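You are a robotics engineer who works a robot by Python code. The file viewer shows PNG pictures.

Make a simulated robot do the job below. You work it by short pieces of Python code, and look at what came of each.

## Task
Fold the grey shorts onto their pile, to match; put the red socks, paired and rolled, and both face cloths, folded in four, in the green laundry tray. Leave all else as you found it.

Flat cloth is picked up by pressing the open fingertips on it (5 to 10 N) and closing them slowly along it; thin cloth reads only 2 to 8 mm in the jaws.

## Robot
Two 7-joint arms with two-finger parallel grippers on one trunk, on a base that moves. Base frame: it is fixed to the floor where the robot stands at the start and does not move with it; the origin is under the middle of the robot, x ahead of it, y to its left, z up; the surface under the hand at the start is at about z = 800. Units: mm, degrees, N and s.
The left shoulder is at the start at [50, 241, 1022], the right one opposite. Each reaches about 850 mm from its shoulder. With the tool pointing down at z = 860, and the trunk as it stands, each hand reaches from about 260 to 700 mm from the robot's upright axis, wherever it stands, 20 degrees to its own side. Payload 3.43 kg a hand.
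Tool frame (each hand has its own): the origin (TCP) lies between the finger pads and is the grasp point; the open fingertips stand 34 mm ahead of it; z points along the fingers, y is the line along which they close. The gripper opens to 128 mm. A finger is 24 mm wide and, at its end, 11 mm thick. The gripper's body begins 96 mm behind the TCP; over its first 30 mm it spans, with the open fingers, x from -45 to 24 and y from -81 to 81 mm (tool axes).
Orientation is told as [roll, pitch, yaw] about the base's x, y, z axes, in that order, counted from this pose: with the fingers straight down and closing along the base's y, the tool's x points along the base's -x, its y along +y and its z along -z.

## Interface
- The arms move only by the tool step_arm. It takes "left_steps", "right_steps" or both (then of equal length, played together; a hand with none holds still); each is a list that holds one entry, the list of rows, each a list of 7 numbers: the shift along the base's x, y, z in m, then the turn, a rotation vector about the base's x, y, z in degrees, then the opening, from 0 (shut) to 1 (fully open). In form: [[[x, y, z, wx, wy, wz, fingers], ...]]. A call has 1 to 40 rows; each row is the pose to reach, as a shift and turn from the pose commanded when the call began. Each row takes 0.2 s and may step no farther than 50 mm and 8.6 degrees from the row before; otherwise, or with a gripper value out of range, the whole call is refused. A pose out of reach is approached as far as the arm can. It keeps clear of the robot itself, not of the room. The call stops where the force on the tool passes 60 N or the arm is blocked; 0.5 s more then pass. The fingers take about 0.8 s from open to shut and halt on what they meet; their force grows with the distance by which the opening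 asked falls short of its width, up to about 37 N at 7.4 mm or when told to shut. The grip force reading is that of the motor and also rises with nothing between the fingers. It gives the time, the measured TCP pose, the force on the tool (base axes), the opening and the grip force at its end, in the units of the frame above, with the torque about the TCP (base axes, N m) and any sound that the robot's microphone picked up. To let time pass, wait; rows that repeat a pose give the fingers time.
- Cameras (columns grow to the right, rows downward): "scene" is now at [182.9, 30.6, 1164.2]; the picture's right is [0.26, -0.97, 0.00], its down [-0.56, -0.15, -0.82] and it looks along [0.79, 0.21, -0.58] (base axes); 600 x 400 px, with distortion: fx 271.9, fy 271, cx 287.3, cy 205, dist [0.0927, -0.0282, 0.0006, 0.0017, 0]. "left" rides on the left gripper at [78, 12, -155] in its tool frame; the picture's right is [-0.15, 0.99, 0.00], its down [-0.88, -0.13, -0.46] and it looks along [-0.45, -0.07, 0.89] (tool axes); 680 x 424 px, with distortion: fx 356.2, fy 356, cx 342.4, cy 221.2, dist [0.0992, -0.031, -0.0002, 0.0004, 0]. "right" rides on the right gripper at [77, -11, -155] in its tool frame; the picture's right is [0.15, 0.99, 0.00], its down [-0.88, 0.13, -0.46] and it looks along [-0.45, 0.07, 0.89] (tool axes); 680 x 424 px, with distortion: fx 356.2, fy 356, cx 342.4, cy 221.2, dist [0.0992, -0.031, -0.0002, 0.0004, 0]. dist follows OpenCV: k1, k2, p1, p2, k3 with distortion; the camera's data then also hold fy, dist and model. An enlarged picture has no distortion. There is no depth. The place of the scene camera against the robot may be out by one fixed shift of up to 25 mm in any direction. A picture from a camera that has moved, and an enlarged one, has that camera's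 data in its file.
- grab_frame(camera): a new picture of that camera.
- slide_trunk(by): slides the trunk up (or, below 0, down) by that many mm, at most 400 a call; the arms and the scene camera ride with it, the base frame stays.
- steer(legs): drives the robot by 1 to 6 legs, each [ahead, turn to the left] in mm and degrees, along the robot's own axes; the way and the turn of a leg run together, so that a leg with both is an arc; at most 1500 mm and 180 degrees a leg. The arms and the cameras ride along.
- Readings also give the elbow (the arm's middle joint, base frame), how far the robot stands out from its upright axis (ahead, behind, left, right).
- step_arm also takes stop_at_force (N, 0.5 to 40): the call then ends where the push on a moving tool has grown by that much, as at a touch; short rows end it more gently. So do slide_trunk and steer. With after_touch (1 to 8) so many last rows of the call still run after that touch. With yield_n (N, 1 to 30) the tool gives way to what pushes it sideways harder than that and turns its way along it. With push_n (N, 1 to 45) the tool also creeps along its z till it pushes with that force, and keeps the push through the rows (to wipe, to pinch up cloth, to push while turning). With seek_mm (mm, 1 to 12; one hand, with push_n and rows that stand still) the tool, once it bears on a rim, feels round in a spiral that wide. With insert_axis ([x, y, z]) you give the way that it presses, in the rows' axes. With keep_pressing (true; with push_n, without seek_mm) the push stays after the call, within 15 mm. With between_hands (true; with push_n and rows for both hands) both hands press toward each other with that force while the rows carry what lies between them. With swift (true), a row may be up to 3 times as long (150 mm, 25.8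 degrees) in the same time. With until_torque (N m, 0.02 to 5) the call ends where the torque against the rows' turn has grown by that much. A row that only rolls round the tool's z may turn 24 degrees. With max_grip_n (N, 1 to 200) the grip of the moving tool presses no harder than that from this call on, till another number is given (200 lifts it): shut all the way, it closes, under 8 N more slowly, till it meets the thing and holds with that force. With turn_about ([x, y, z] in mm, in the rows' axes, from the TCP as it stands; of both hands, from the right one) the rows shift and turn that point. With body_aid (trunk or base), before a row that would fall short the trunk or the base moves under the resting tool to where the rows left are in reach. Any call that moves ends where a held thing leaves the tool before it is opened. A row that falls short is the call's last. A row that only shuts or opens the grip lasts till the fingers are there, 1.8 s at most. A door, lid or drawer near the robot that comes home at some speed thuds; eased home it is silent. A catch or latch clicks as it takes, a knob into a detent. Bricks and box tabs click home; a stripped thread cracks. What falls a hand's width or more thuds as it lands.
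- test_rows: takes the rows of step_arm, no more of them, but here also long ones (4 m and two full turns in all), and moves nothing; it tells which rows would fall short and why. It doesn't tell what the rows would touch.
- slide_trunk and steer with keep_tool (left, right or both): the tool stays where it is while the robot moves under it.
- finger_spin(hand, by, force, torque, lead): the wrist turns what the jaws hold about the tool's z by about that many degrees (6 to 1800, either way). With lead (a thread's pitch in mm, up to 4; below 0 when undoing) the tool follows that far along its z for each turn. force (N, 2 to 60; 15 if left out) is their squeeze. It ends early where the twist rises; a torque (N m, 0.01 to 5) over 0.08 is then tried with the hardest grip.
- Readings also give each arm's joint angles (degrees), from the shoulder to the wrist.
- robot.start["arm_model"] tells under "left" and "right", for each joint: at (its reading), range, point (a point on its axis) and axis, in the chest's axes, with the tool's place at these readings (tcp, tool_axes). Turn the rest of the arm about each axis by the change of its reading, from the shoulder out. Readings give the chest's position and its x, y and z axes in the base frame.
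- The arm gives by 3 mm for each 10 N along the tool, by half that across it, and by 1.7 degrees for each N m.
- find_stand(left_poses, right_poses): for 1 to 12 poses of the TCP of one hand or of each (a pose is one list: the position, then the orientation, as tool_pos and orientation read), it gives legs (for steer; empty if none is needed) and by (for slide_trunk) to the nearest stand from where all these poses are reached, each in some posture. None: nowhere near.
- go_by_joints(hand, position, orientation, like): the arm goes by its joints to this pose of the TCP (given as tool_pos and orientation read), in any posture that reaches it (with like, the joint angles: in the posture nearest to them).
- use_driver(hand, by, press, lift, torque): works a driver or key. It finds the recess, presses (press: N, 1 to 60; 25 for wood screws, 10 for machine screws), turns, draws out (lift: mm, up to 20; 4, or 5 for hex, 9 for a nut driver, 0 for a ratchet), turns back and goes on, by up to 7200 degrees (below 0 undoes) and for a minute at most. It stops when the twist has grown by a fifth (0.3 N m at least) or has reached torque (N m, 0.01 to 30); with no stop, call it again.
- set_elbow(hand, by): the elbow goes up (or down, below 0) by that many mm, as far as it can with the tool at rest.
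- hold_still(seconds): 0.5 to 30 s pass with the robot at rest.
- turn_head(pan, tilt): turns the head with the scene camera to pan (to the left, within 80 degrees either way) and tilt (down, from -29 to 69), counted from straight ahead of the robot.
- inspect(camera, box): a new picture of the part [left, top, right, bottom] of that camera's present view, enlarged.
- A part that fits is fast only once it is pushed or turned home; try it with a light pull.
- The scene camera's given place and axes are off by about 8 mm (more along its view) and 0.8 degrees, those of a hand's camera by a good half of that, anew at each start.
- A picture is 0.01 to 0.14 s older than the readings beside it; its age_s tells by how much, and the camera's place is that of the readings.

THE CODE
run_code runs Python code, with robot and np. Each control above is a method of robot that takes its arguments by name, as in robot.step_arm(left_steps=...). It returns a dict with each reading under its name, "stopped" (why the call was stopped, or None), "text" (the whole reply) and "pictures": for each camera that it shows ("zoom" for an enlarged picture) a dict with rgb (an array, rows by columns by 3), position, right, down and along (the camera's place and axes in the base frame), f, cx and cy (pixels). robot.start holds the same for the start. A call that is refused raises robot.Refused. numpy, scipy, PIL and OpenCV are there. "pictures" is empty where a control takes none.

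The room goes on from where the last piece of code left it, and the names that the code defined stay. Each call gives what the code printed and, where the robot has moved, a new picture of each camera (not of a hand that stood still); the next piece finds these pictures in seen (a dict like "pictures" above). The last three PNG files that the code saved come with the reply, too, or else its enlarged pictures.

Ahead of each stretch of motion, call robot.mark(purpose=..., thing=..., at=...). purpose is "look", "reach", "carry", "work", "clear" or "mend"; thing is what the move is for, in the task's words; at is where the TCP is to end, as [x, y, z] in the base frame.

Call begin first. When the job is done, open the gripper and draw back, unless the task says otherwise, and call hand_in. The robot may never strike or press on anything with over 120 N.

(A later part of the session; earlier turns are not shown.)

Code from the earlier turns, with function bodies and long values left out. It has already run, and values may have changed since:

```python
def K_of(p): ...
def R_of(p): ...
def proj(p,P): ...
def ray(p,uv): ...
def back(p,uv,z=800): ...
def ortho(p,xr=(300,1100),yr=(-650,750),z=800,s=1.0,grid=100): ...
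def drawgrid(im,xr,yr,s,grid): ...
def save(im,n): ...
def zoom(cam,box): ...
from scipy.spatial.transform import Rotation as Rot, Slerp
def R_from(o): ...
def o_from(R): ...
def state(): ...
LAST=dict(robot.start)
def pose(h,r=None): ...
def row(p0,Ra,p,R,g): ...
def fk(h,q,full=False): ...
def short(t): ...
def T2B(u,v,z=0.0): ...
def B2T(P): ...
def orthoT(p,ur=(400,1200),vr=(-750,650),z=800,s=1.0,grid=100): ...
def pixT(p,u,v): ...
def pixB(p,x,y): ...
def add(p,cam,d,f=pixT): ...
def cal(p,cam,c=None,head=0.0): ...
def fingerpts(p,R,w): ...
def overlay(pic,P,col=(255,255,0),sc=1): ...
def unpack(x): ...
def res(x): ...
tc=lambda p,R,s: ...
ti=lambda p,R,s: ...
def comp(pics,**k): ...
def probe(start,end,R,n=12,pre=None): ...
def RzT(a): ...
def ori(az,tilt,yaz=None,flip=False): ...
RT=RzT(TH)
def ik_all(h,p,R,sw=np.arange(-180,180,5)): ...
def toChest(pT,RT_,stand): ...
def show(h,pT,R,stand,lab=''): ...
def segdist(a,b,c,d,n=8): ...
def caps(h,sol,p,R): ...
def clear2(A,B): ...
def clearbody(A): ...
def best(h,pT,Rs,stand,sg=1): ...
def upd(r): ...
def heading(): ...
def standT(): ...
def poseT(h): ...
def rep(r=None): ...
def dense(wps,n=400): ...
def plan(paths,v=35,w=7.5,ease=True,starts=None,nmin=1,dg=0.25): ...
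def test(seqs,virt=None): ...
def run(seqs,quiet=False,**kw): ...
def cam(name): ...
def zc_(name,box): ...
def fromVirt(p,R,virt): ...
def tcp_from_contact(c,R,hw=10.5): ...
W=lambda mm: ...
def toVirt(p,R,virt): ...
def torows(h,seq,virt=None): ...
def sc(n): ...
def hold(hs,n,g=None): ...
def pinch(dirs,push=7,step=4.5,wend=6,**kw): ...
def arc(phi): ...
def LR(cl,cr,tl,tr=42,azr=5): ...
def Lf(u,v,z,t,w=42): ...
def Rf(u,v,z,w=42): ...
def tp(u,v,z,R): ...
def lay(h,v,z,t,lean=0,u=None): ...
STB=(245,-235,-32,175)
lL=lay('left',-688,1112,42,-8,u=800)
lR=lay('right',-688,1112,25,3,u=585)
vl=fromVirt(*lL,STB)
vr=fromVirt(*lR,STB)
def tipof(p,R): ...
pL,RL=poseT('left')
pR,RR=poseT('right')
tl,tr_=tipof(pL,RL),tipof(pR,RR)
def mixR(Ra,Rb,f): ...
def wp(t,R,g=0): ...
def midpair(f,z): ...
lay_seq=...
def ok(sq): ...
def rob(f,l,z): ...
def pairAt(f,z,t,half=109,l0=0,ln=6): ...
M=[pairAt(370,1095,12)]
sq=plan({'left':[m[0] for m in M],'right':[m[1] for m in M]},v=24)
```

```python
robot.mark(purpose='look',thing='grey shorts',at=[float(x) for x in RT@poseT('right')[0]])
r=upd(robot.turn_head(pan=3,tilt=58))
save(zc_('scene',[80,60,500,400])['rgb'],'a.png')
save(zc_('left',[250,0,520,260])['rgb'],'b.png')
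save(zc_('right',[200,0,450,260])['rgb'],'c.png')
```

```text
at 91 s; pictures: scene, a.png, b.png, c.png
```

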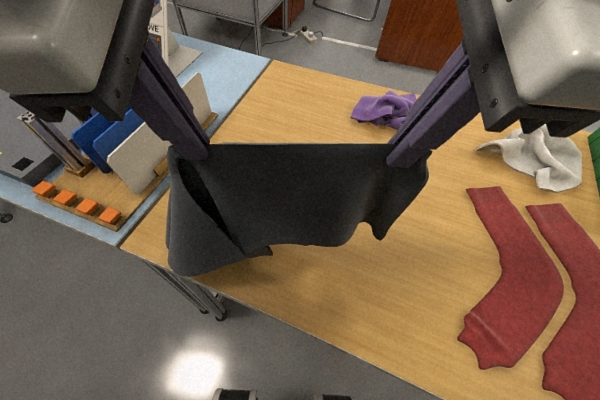

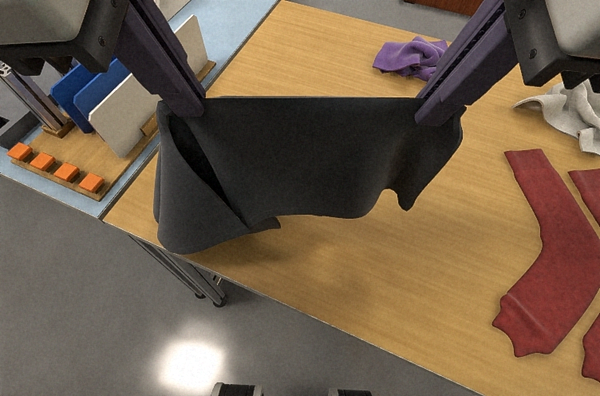

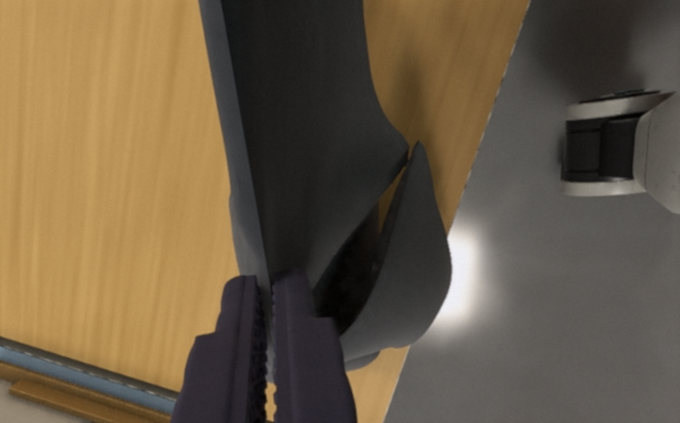

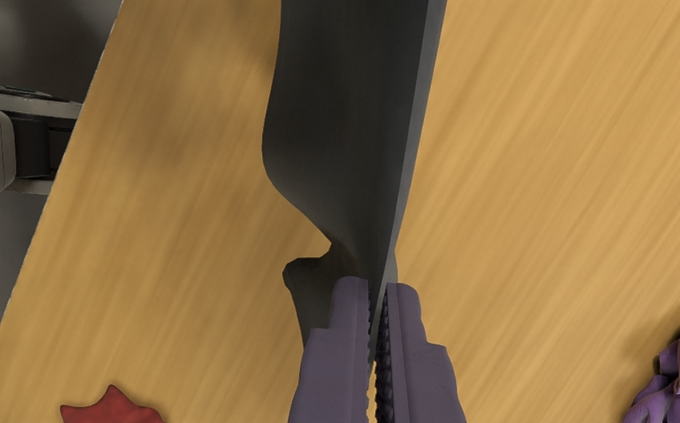

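```python
def pairT(c,ang,t,half=109,ln=6):
    out=[]
    for s,y in ((1,180),(-1,0)):
        R=RzT(ang)@Rot.from_euler('y',-t,degrees=True).as_matrix()@Rot.from_euler('x',-s*ln,degrees=True).as_matrix()@ori(0,0,y)
        out.append(wp(np.array(c,float)+RzT(ang)@np.array([0,s*half,0]),R))
    return out
M=[pairT([640,120,1040],15,12),pairT([725,90,935],10,12),pairT([815,65,826],5,14)]
sq=plan({'left':[m[0] for m in M],'right':[m[1] for m in M]},v=24)
robot.mark(purpose='mend',thing='grey shorts, set down',at=[float(x) for x in RT@M[-1][1][0]])
if ok(sq):
    r=run(sq)
    r=upd(robot.turn_head(pan=-10,tilt=56))
```

```text
t=95.5 stand=[259.7  18.2  20.6 175. ]
  left tcp [796.3 175.8 859.2] tip [804.6 172.9 826.4] tilt 15 az -19 yaz -175 F [-0.3 -0.5 -0.1] w 4.8 gf 24.5 q [94, 1, -120, 67, -80, 51, -42]
  right tcp [816.5 -47.8 859. ] tip [824.3 -43.5 826.2] tilt 15 az 29 yaz 5 F [-1.1  0.3  1.2] w 4.5 gf 9.8 q [91, 53, -112, 105, -108, 59, -17]
  TEXT: ["left joints allow a turn about the tool's z of: [130.0, -220.0]", "right joints allow a turn about the tool's z of: [190.0, -160.0]"]
at 97 s; pictures: scene, right, left
```

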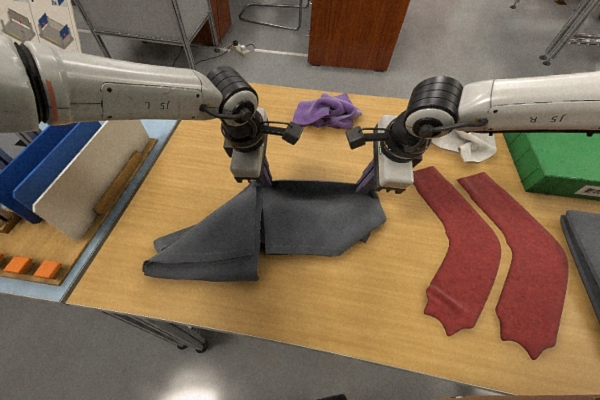

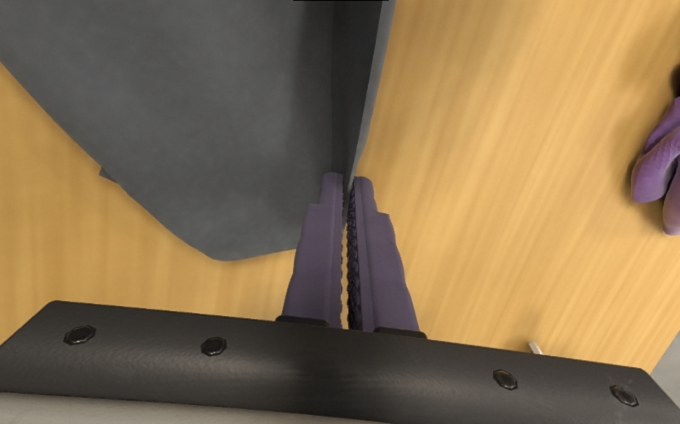

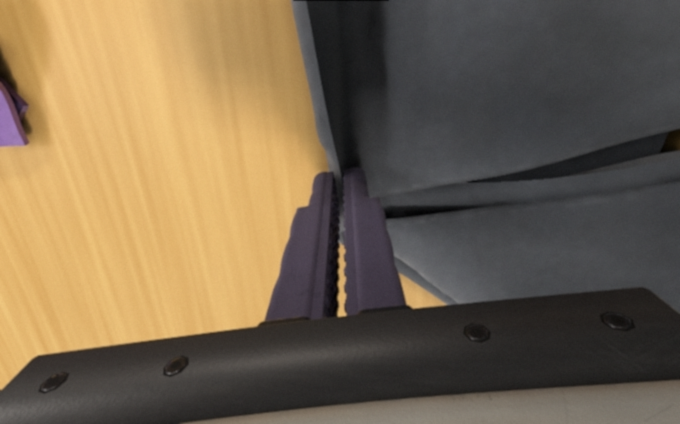

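```python
def bright(im,g=1.8): return np.clip((im/255.)**(1/g)*255,0,255).astype(np.uint8)
def enh(im,lo=20,hi=150): return np.clip((im.astype(float)-lo)*255/(hi-lo),0,255).astype(np.uint8)
za=zc_('scene',[130,160,290,295]); zb=zc_('scene',[250,165,410,285])
save(np.hstack([enh(za['rgb']),enh(zb['rgb'])]) if za['rgb'].shape==zb['rgb'].shape else enh(za['rgb']),'a.png')
ur=(480,900);vr=(-150,450)
save(drawgrid(enh(comp([cam('scene'),za,zb],ur=ur,vr=vr,z=808,s=2.2)),ur,vr,2.2,50),'b.png')
```

```text
at 97 s; pictures: a.png, b.png
```

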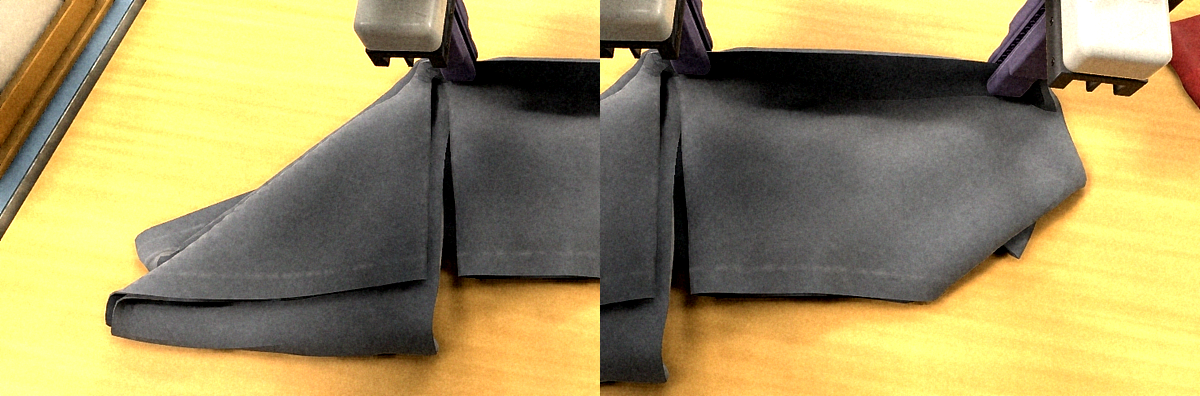

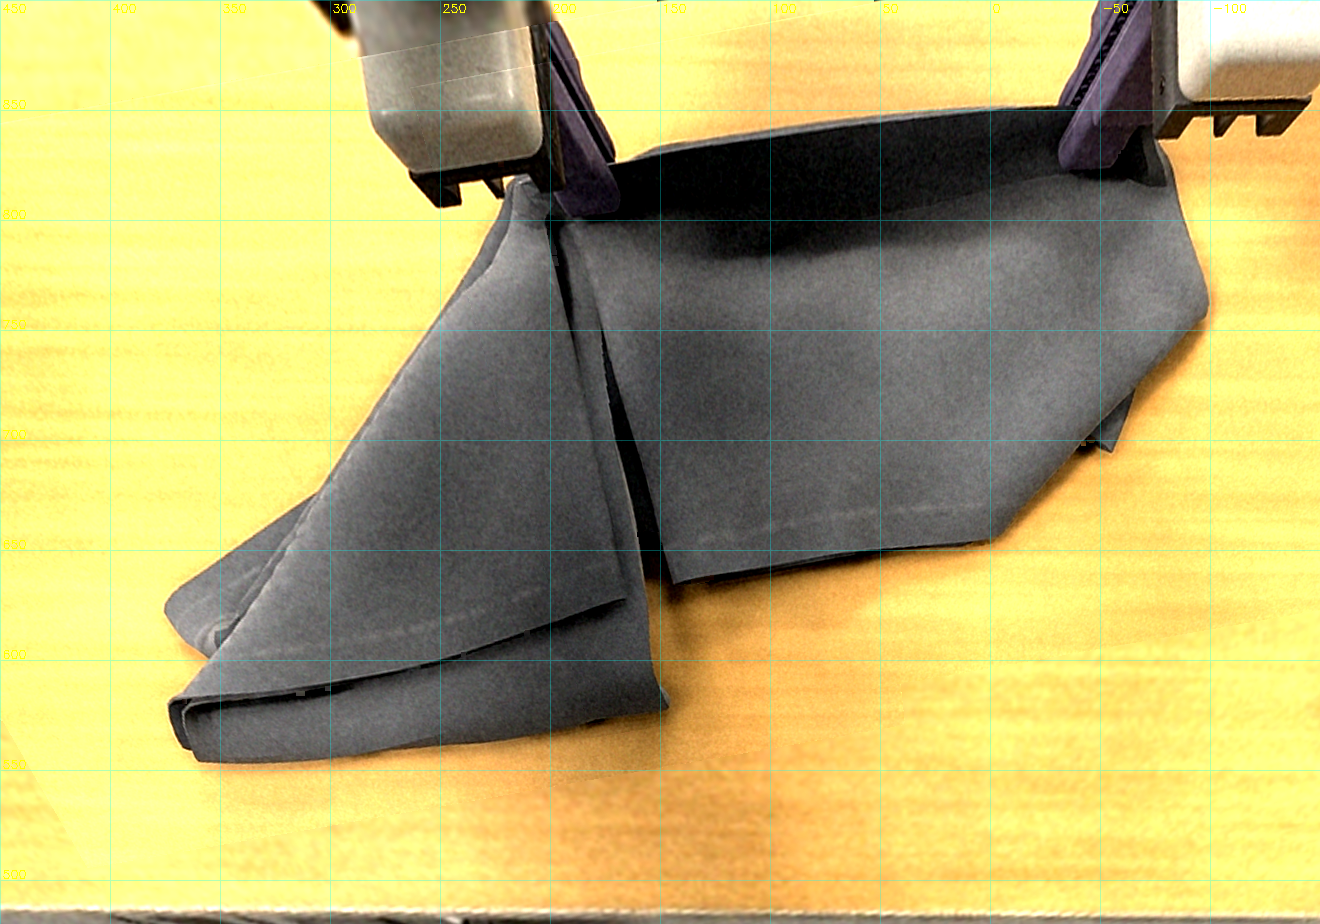

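```python
za=zc_('scene',[335,205,400,255]); zb=zc_('scene',[135,215,215,285]); zr=zc_('right',[40,100,200,240])
save(enh(za['rgb'],10,130),'a.png'); save(enh(zb['rgb'],10,130),'b.png'); save(enh(zr['rgb'],10,160),'c.png')
```

```text
at 97 s; pictures: a.png, b.png, c.png
```

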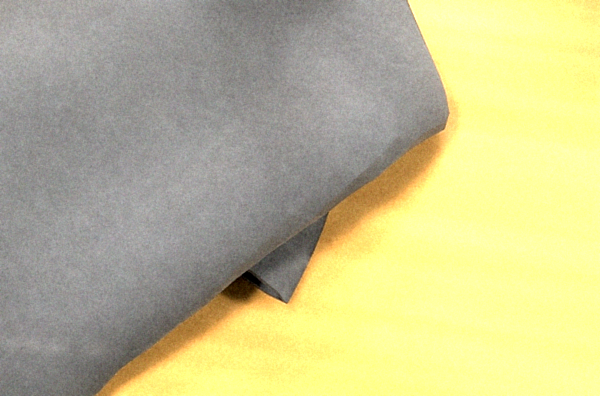

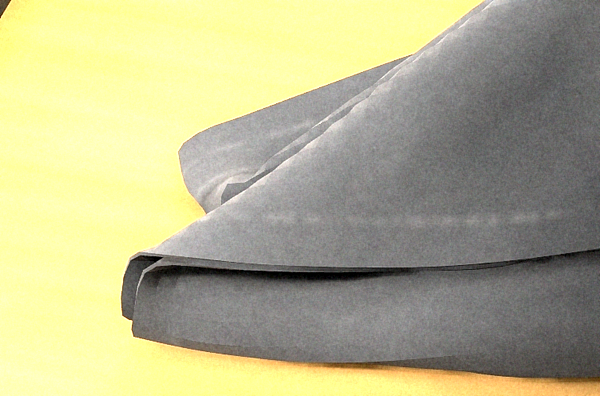

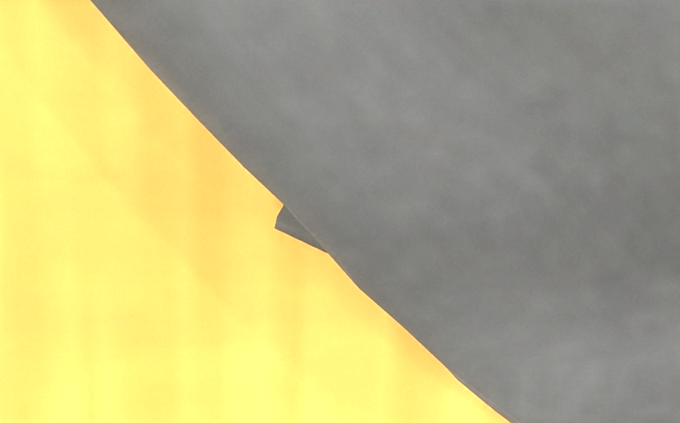

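```python
p,R=poseT('left'); Rw=ori(0,0,126)
pa={'left':[(p+[0,0,3],R,W(34)),(p+[-15,10,65],R,W(44)),(tp(645,345,880,Rw),Rw,W(46))]}
sq=plan(pa,v=32,dg=0.12)
robot.mark(purpose='mend',thing='grey shorts, waist corner',at=[float(x) for x in RT@pa['left'][-1][0]])
if ok(sq): r=run(sq)
pl=cam('left')
save(enh(orthoT(pl,ur=(520,740),vr=(220,450),z=806,s=4,grid=20),10,160),'b.png')
```

```text
t=100.3 stand=[259.7  18.2  20.6 177.2]
  left tcp [644.9 345.2 913.9] tip [645.  345.3 879.9] tilt 0 az 36 yaz 126 F [ 1.1  0.4 -0.7] w 46.2 gf 0.0 q [105, 34, -120, 98, -80, 68, -106]
  right tcp [816.5 -48.  859.3] tip [824.4 -43.7 826.5] tilt 15 az 28 yaz 5 F [-0.7 -0.5  0.8] w 4.5 gf 10.8 q [92, 52, -113, 105, -108, 58, -17]
  TEXT: ["left joints allow a turn about the tool's z of: [60.0, -280.0]"]
at 100 s; pictures: scene, left, b.png
```

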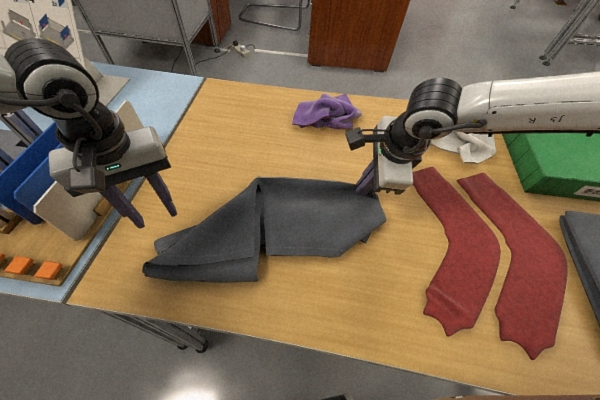

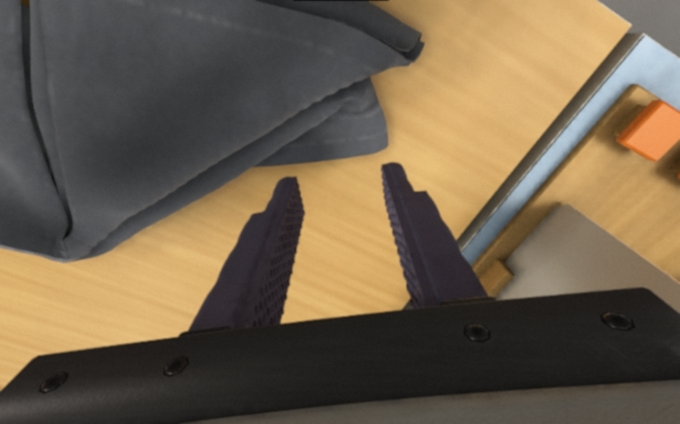

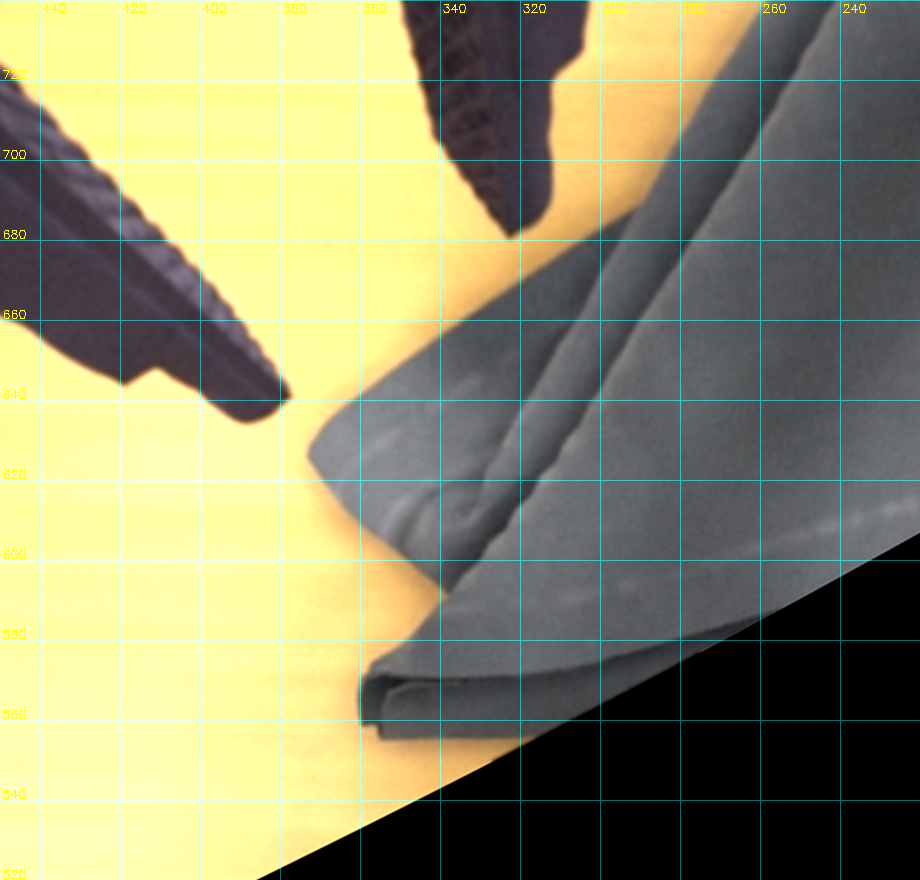

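```python
Rw=ori(0,0,127)
sq=plan({'left':[(tp(646,338.5,809,Rw),Rw,W(44))]},v=25)
robot.mark(purpose='mend',thing='grey shorts, waist corner',at=[float(x) for x in RT@sq['left'][-1][0]])
r=run(sq,quiet=True)
r=run(hold(('left',),5),push_n=7,insert_axis=[0,0,-1],quiet=True)
r=pinch({'left':[0,0,0]},push=7)
```

```text
t=111.7 stand=[259.7  18.3  20.6 175.4]
  left tcp [647.1 337.3 837.1] tip [647.3 337.2 803.1] tilt 0 az -35 yaz 127 F [1.3 0.1 6.9] w 5.5 gf 7.6 q [97, 30, -123, 93, -85, 60, -104]
  right tcp [816.3 -48.1 859.5] tip [824.2 -43.8 826.7] tilt 15 az 28 yaz 5 F [-0.7 -0.5  1.3] w 4.5 gf 10.3 q [92, 52, -113, 105, -107, 59, -17]
  TEXT: ["left joints allow a turn about the tool's z of: [60.0, -280.0]"]
at 112 s; pictures: scene, left
```

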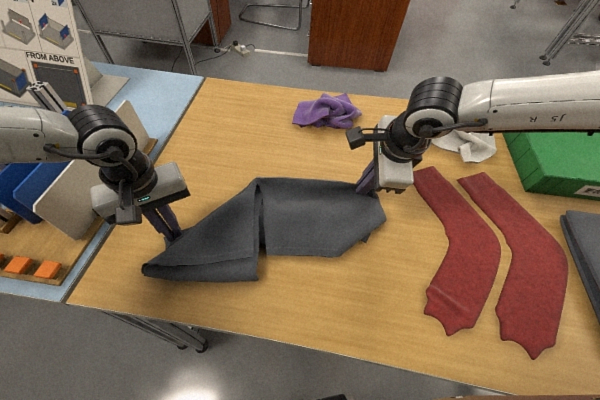

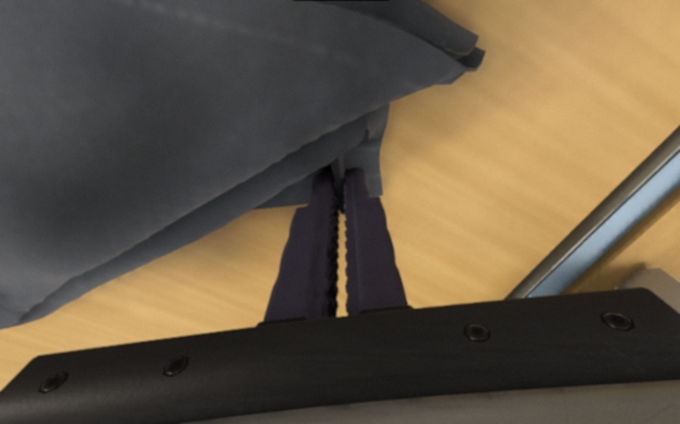

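```python
R1=ori(0,12,115); R2=ori(0,32,95); pR,RR=poseT('right')
pa={'left':[wp([720,335,900],R1),wp([920,290,1040],R2)],'right':[wp([810,-50,910],RR),wp([760,-90,1060],ori(10,10,0))]}
sq=plan(pa,v=24)
print([round(np.linalg.norm(tipof(*a[:2])-tipof(*b[:2]))) for a,b in zip(sq['left'],sq['right'])])
robot.mark(purpose='mend',thing='grey shorts, draw the waistband out',at=[float(x) for x in RT@sq['left'][-1][0]])
if ok(sq): r=run(sq)
```

```text
[419, 414, 408, 403, 398, 395, 391, 388, 387, 386, 387, 389, 392, 397, 404, 410, 413]
t=116.1 stand=[259.7  18.3  20.6 174.7]
  left tcp [ 901.3  291.2 1065. ] tip [ 919.2  291.2 1036.1] tilt 32 az 0 yaz 94 F [-1.9  0.6 -0.7] w 5.3 gf 7.8 q [105, 9, -106, 55, -84, 59, -148]
  right tcp [ 754.2  -91.5 1092.1] tip [ 760.1  -90.6 1058.6] tilt 10 az 8 yaz -0 F [-0.1  0.1 -1.5] w 4.5 gf 10.4 q [119, 60, -100, 116, -80, 94, -15]
  TEXT: ["left joints allow a turn about the tool's z of: [20.0, -320.0]", "right joints allow a turn about the tool's z of: [190.0, -150.0]"]
at 116 s; pictures: scene, right, left
```

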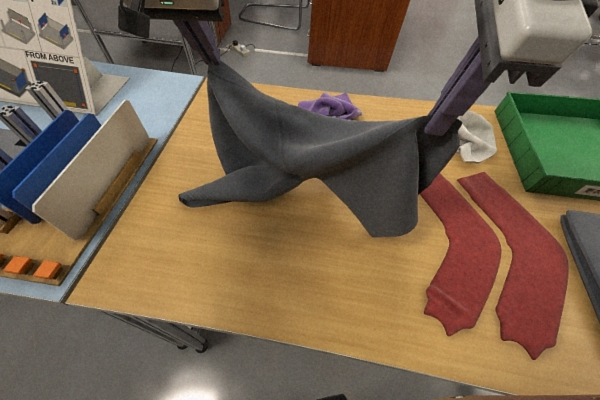

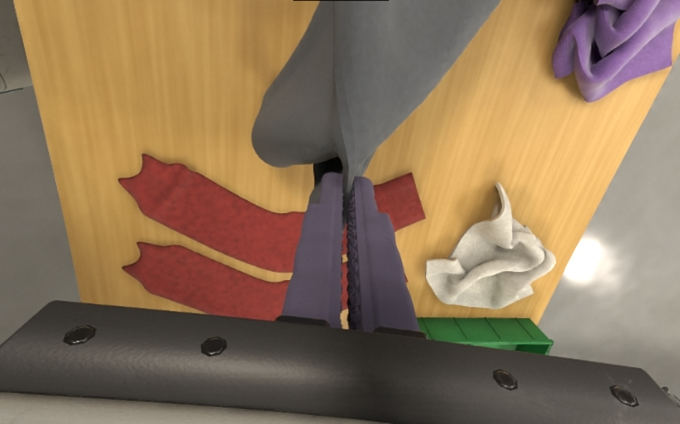

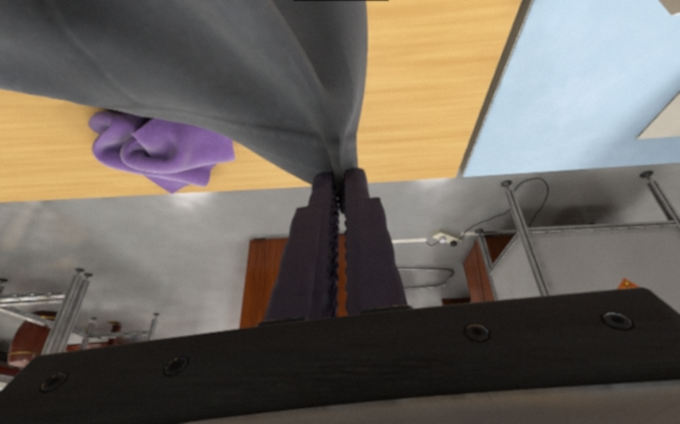

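```python
pa={'left':[wp([915,295,940],R2),wp([905,300,850],R2)],'right':[wp([715,-65,935],ori(10,6,0)),wp([640,-35,828],ori(0,0,0))]}
sq=plan(pa,v=22)
print([round(np.linalg.norm(tipof(*a[:2])-tipof(*b[:2]))) for a,b in zip(sq['left'],sq['right'])])
robot.mark(purpose='mend',thing='grey shorts, lay the second waist corner free',at=[float(x) for x in RT@sq['right'][-1][0]])
if ok(sq): r=run(sq)
```

```text
[414, 413, 412, 411, 411, 411, 412, 413, 415, 417, 420, 423, 426, 428]
t=119.8 stand=[259.7  18.3  20.6 174.2]
  left tcp [887.  300.3 879.5] tip [904.9 300.4 850.6] tilt 32 az 0 yaz 94 F [-0.1 -0.4  0.4] w 5.3 gf 7.1 q [90, 9, -116, 58, -95, 40, -138]
  right tcp [639.5 -35.3 862.8] tip [639.4 -35.2 828.8] tilt 0 az 135 yaz -0 F [0.2 0.4 1.2] w 4.5 gf 9.9 q [93, 48, -114, 127, -102, 71, 11]
  TEXT: ["left joints allow a turn about the tool's z of: [30.0, -320.0]", "right joints allow a turn about the tool's z of: [160.0, -180.0]"]
at 120 s; pictures: scene, right, left
```

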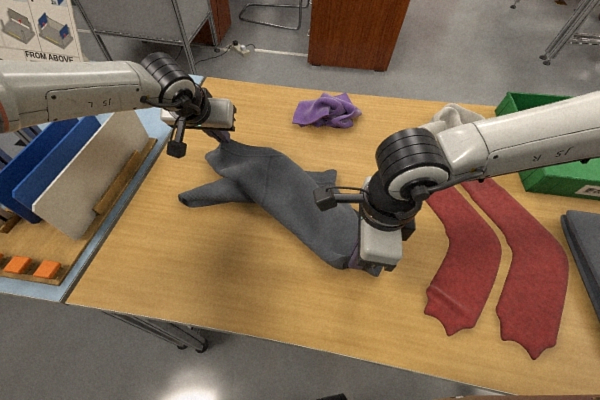

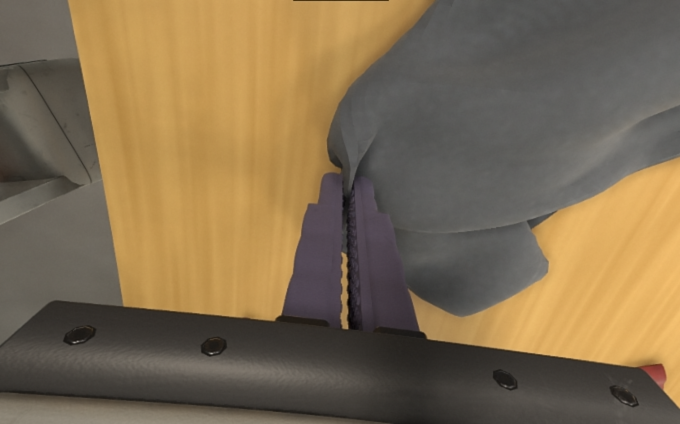

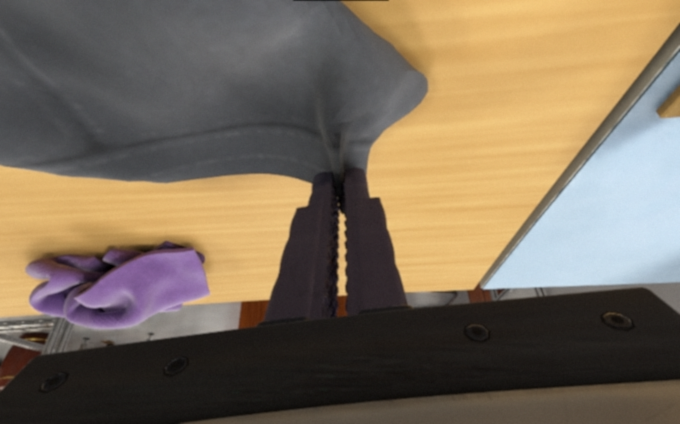

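```python
za=zc_('scene',[270,145,360,205]); save(enh(za['rgb'],10,170),'a.png')
ur=(760,960);vr=(-80,200)
save(drawgrid(enh(comp([cam('scene'),za],ur=ur,vr=vr,z=808,s=4),10,170),ur,vr,4,20),'b.png')
```

```text
at 120 s; pictures: a.png, b.png
```

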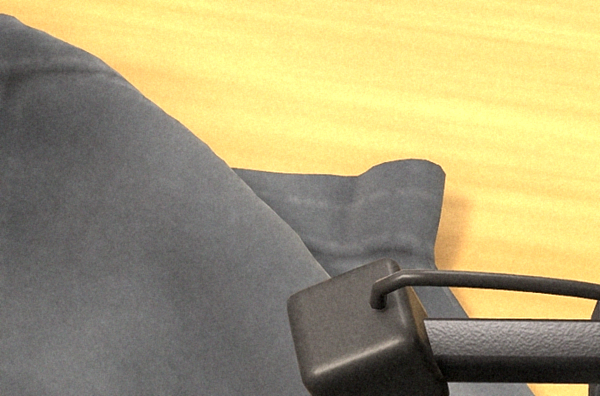

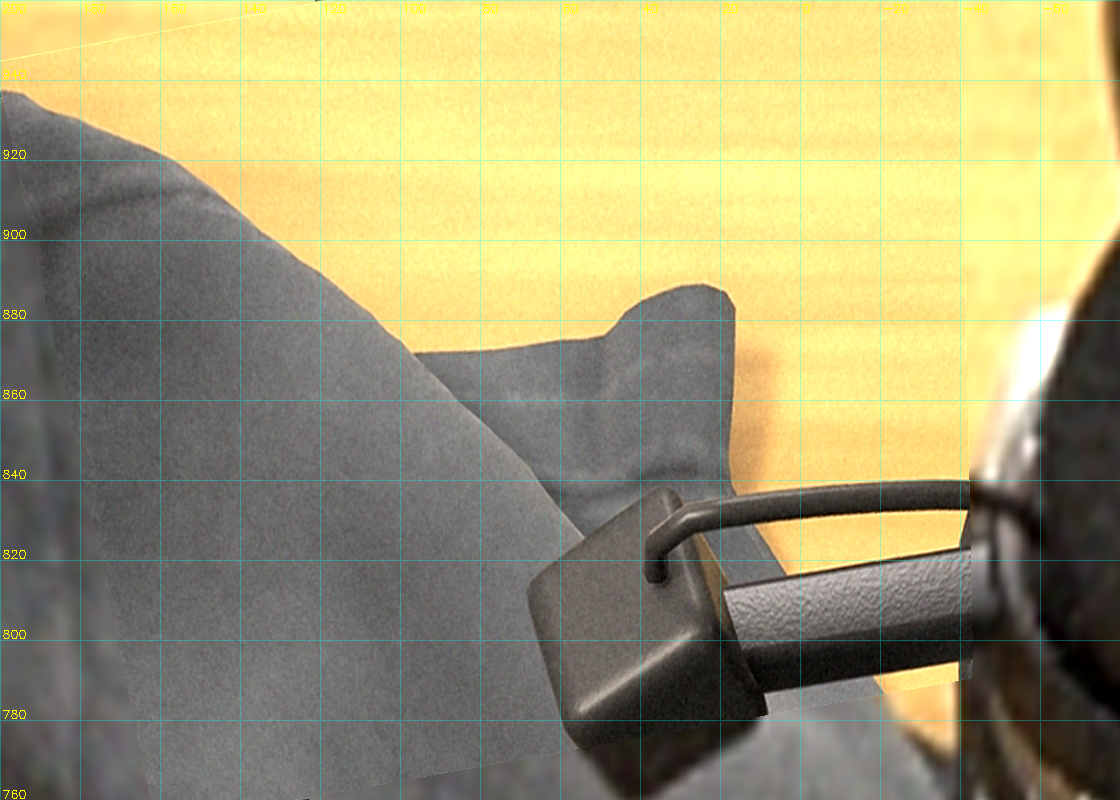

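```python
p,R=poseT('right'); Rc=ori(0,12,flip=True)
pa={'right':[(p+[0,0,4],R,W(34)),(p+[20,5,65],ori(0,3,-15),W(44)),wp([830,45,885],ori(0,10,-80),W(44)),(tcp_from_contact([861,52,850],Rc),Rc,W(44)),(tcp_from_contact([861,52,809],Rc),Rc,W(44))]}
sq=plan(pa,v=30,dg=0.12)
robot.mark(purpose='mend',thing='grey shorts, second waist corner',at=[float(x) for x in RT@sq['right'][-1][0]])
if ok(sq):
    r=run(sq,quiet=True)
    r=run(hold(('right',),5),push_n=7,insert_axis=[0,0,-1])
```

```text
t=125.4 stand=[259.7  18.2  20.6 175. ]
  left tcp [886.5 300.4 879.8] tip [904.4 300.5 850.9] tilt 32 az 0 yaz 94 F [-0.5 -0.2  0.2] w 5.3 gf 7.4 q [90, 9, -116, 58, -95, 40, -138]
  right tcp [864.8  52.4 838.8] tip [872.   52.4 805.6] tilt 12 az -0 yaz -90 F [-2.2 -1.4  7.4] w 43.4 gf 0.1 q [86, 26, -108, 76, -101, 66, 74]
  TEXT: ["right joints allow a turn about the tool's z of: [100.0, -240.0]"]
at 125 s; pictures: scene, right
```

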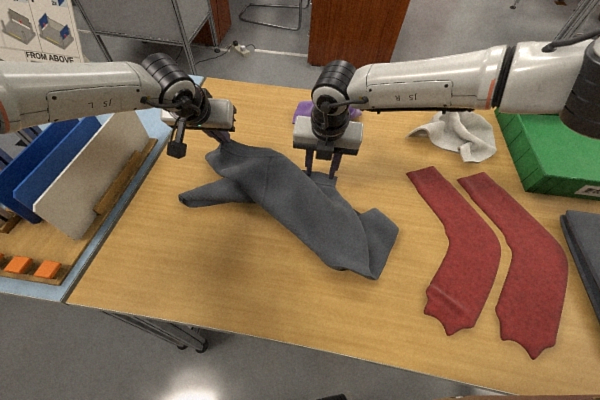

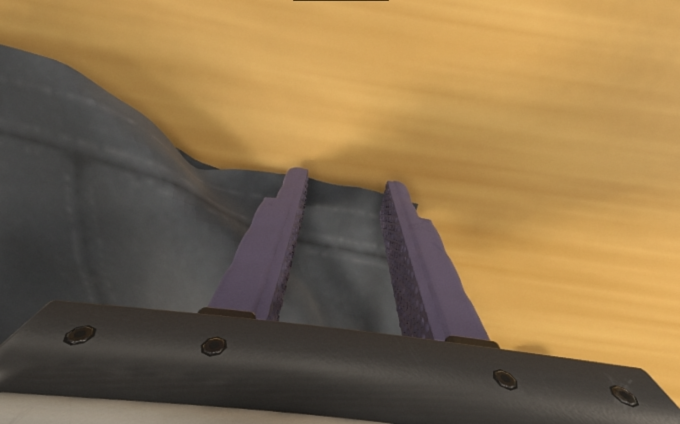

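```python
r=pinch({'right':[0,0,0]},push=7)
def waist(u,z,t,curl=25,half=136,vc=157):
    RL=ori(curl*0.0,t,90+curl); RR=ori(0,t,90-curl,flip=True)
    return wp([u,vc+half,z],RL),wp([u,vc-half,z],RR)
M=[waist(860,930,28,10,132,165),waist(770,1080,35,20),waist(690,1170,42,25)]
sq=plan({'left':[m[0] for m in M],'right':[m[1] for m in M]},v=28)
print([round(np.linalg.norm(tipof(*a[:2])-tipof(*b[:2]))) for a,b in zip(sq['left'],sq['right'])])
M2=[waist(800,1010,42,20),waist(900,880,42,10),waist(972,822,42,0)]
print(test({'left':[m[0] for m in M+M2],'right':[m[1] for m in M+M2]}))
robot.mark(purpose='mend',thing='grey shorts, hang them by the waist',at=[float(x) for x in RT@sq['right'][-1][0]])
if LAST['right_gripper_width']>2.5 and ok(sq):
    r=run(sq)
```

```text
t=134.2 stand=[259.7  18.3  20.6 174.9]
  left tcp [886.6 300.3 880. ] tip [904.5 300.5 851.1] tilt 32 az 0 yaz 94 F [-0.3 -0.4  0.2] w 5.3 gf 7.3 q [90, 9, -116, 58, -95, 40, -138]
  right tcp [864.6  53.2 839.2] tip [871.8  53.2 806. ] tilt 12 az 0 yaz -90 F [-0.7 -0.5  8.4] w 5.5 gf 8.1 q [86, 26, -108, 76, -101, 66, 75]
  TEXT: ["right joints allow a turn about the tool's z of: [100.0, -240.0]"]
[254, 256, 259, 261, 264, 266, 267, 269, 270, 271, 272, 272, 272, 272, 272, 272, 272]
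every row is in reach
t=138.0 stand=[259.7  18.3  20.6 174.2]
  left tcp [ 666.9  291.2 1194.1] tip [ 689.7  291.  1168.9] tilt 42 az -1 yaz 104 F [-1.  -4.  -1.4] w 5.5 gf 8.2 q [135, 46, -105, 121, -89, 65, -103]
  right tcp [ 666.7   20.4 1190.7] tip [ 689.5   20.4 1165.5] tilt 42 az 0 yaz -104 F [ 0.   3.7 -1.8] w 5.5 gf 6.8 q [137, 31, -94, 130, -84, 100, 133]
  TEXT: ["left joints allow a turn about the tool's z of: [70.0, -270.0]", "right joints allow a turn about the tool's z of: [40.0, -300.0]"]
at 138 s; pictures: scene, right, left
```

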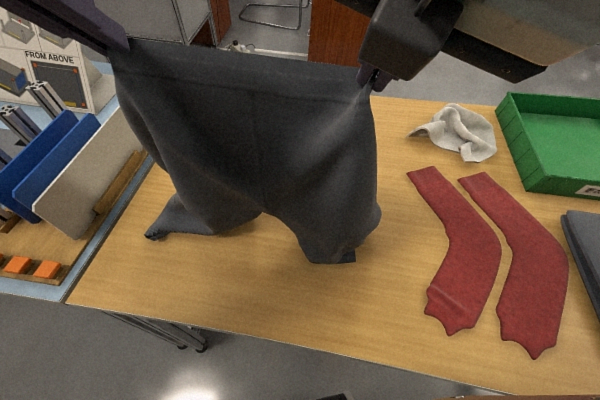

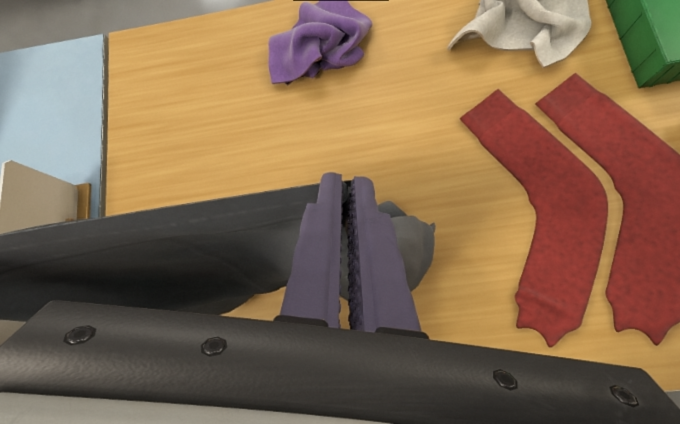

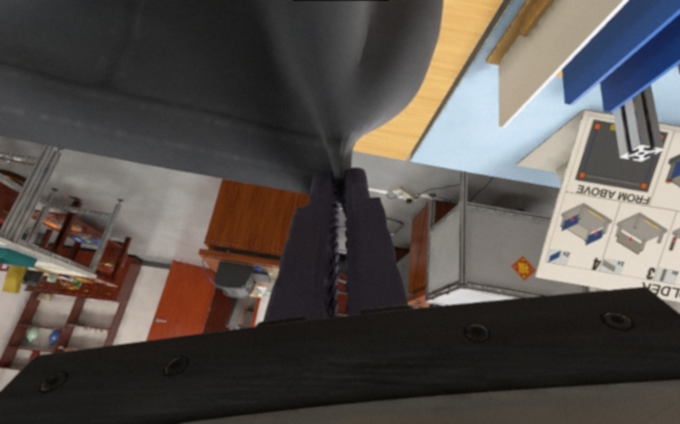

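```python
m=waist(685,1180,42,25,132,156)
robot.mark(purpose='mend',thing='grey shorts, hang them by the waist',at=[float(x) for x in RT@(m[1][0]+RzT(20.6)@np.array([-290,0,0]))])
r=run(plan({'left':[m[0]],'right':[m[1]]},v=10),quiet=True)
r=upd(robot.steer(legs=[[-290,0]])); rep(r)
```

```text
t=141.4 stand=[-12.6 -85.4  20.6 174.3]
  left tcp [ 389.6  188.7 1205.6] tip [ 412.3  189.  1180.3] tilt 42 az 1 yaz 105 F [-1.3 -0.9 -0.3] w 5.3 gf 7.7 q [136, 45, -104, 120, -87, 67, -102]
  right tcp [ 389.5  -76.7 1204.9] tip [ 412.2  -76.8 1179.6] tilt 42 az -0 yaz -104 F [-0.1  1.2 -2.4] w 5.2 gf 6.3 q [138, 30, -92, 128, -82, 101, 132]
at 142 s; pictures: scene, right, left
```

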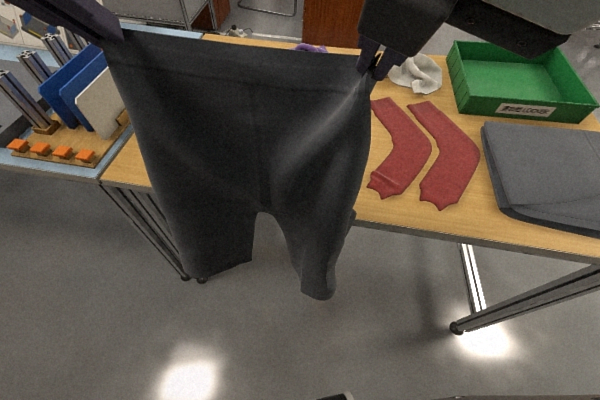

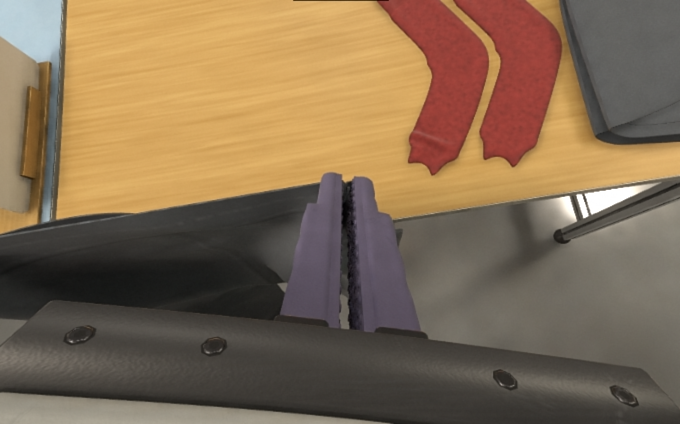

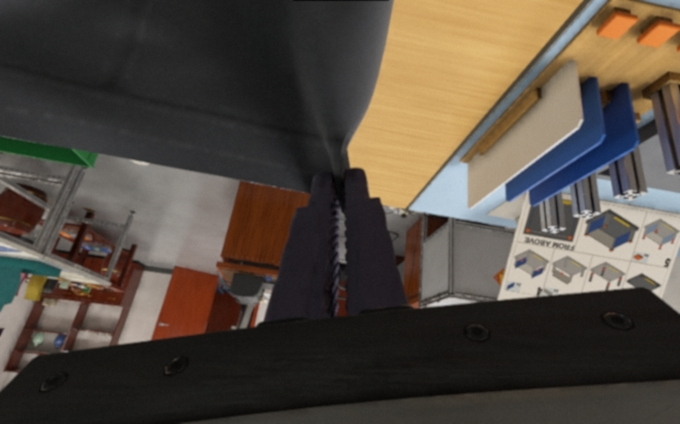

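```python
za=zc_('scene',[140,130,400,320]); save(enh(za['rgb'],5,110),'a.png')
zb=zc_('right',[330,170,480,330]); save(enh(zb['rgb'],5,140),'b.png')
zl=zc_('left',[150,0,500,200]); save(enh(zl['rgb'],5,140),'c.png')
```

```text
at 144 s; pictures: a.png, b.png, c.png
```

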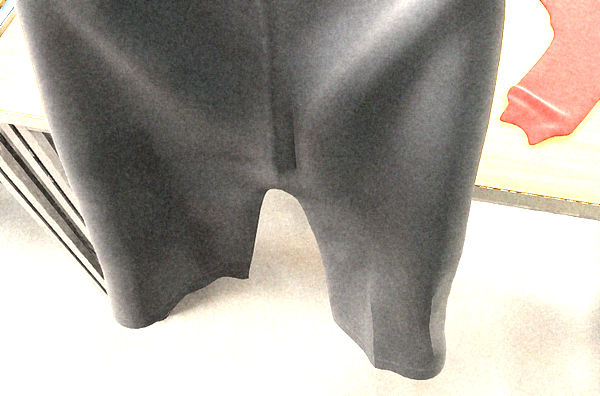

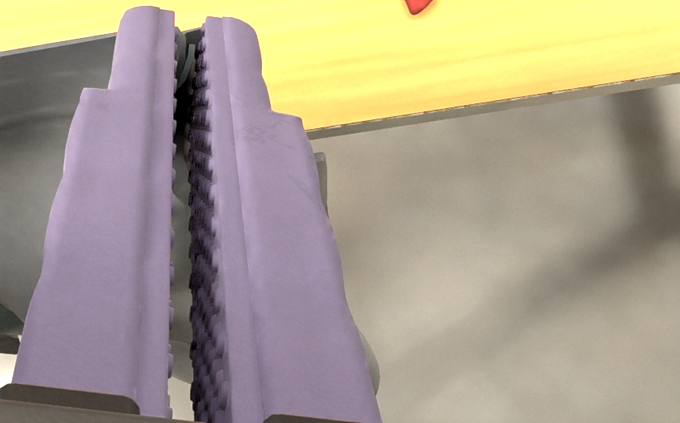

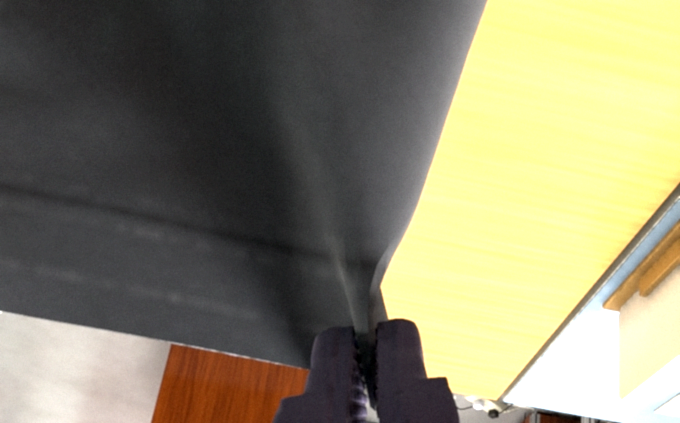

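```python
M=[waist(410,1000,36,10,132,40),waist(430,850,30,-5,132,25),waist(480,816,30,-12,133,45),waist(570,813,34,-12,133,85)]
sq=plan({'left':[m[0] for m in M],'right':[m[1] for m in M]},v=24)
robot.mark(purpose='mend',thing='grey shorts, spread over the table edge',at=[float(x) for x in RT@sq['right'][-1][0]])
if ok(sq): r=run(sq)
save(enh(zc_('scene',[130,100,400,330])['rgb'],5,150),'a.png')
```

```text
t=149.4 stand=[-13.1 -85.6  20.6 174.8]
  left tcp [549.9 217.6 841.8] tip [568.8 217.7 813.6] tilt 34 az 0 yaz 82 F [-3.5 -1.7  1.9] w 5.3 gf 7.5 q [92, 20, -124, 78, -115, 34, -130]
  right tcp [550.4 -47.5 841.8] tip [569.5 -47.4 813.6] tilt 34 az 0 yaz -82 F [-2.7  1.4  0.3] w 4.8 gf 4.0 q [94, 25, -125, 101, -131, 66, 106]
  TEXT: ["left joints allow a turn about the tool's z of: [50.0, -350.0]", "right joints allow a turn about the tool's z of: [100.0, -290.0]"]
at 150 s; pictures: scene, right, left, a.png
```

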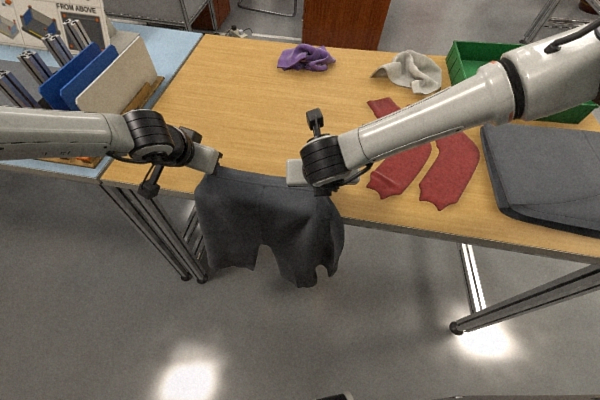

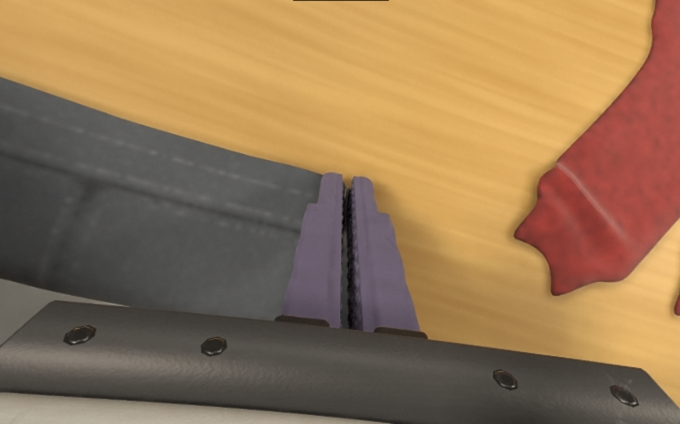

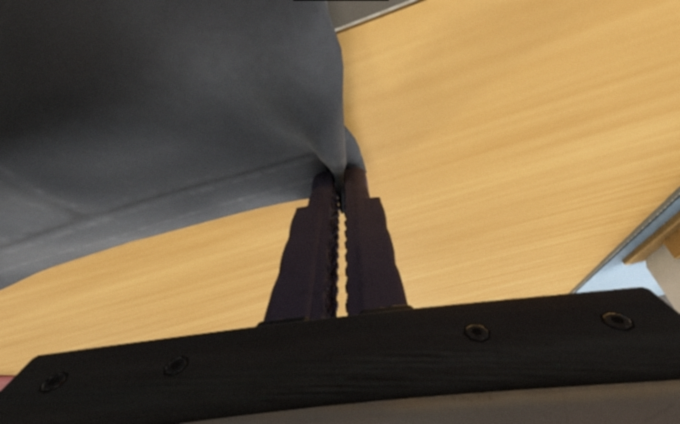

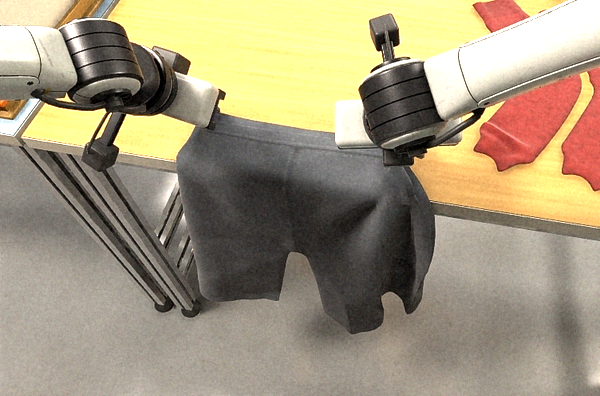

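```python
robot.mark(purpose='mend',thing='grey shorts, spread over the table edge',at=[float(x) for x in RT@(poseT('right')[0]+RzT(20.6)@np.array([290,0,0]))])
r=upd(robot.steer(legs=[[288,0]])); rep(r)
```

```text
t=152.1 stand=[257.8  18.8  20.9 174.8]
  left tcp [820.7 319.4 841.6] tip [839.7 319.5 813.4] tilt 34 az 0 yaz 82 F [-1.1 -1.   2. ] w 5.3 gf 7.5 q [92, 19, -124, 78, -116, 34, -130]
  right tcp [820.9  54.1 841.3] tip [840.   54.2 813.2] tilt 34 az 0 yaz -82 F [-0.3  1.2  1. ] w 4.8 gf 4.7 q [94, 25, -125, 101, -131, 66, 106]
at 152 s; pictures: scene, right, left
```

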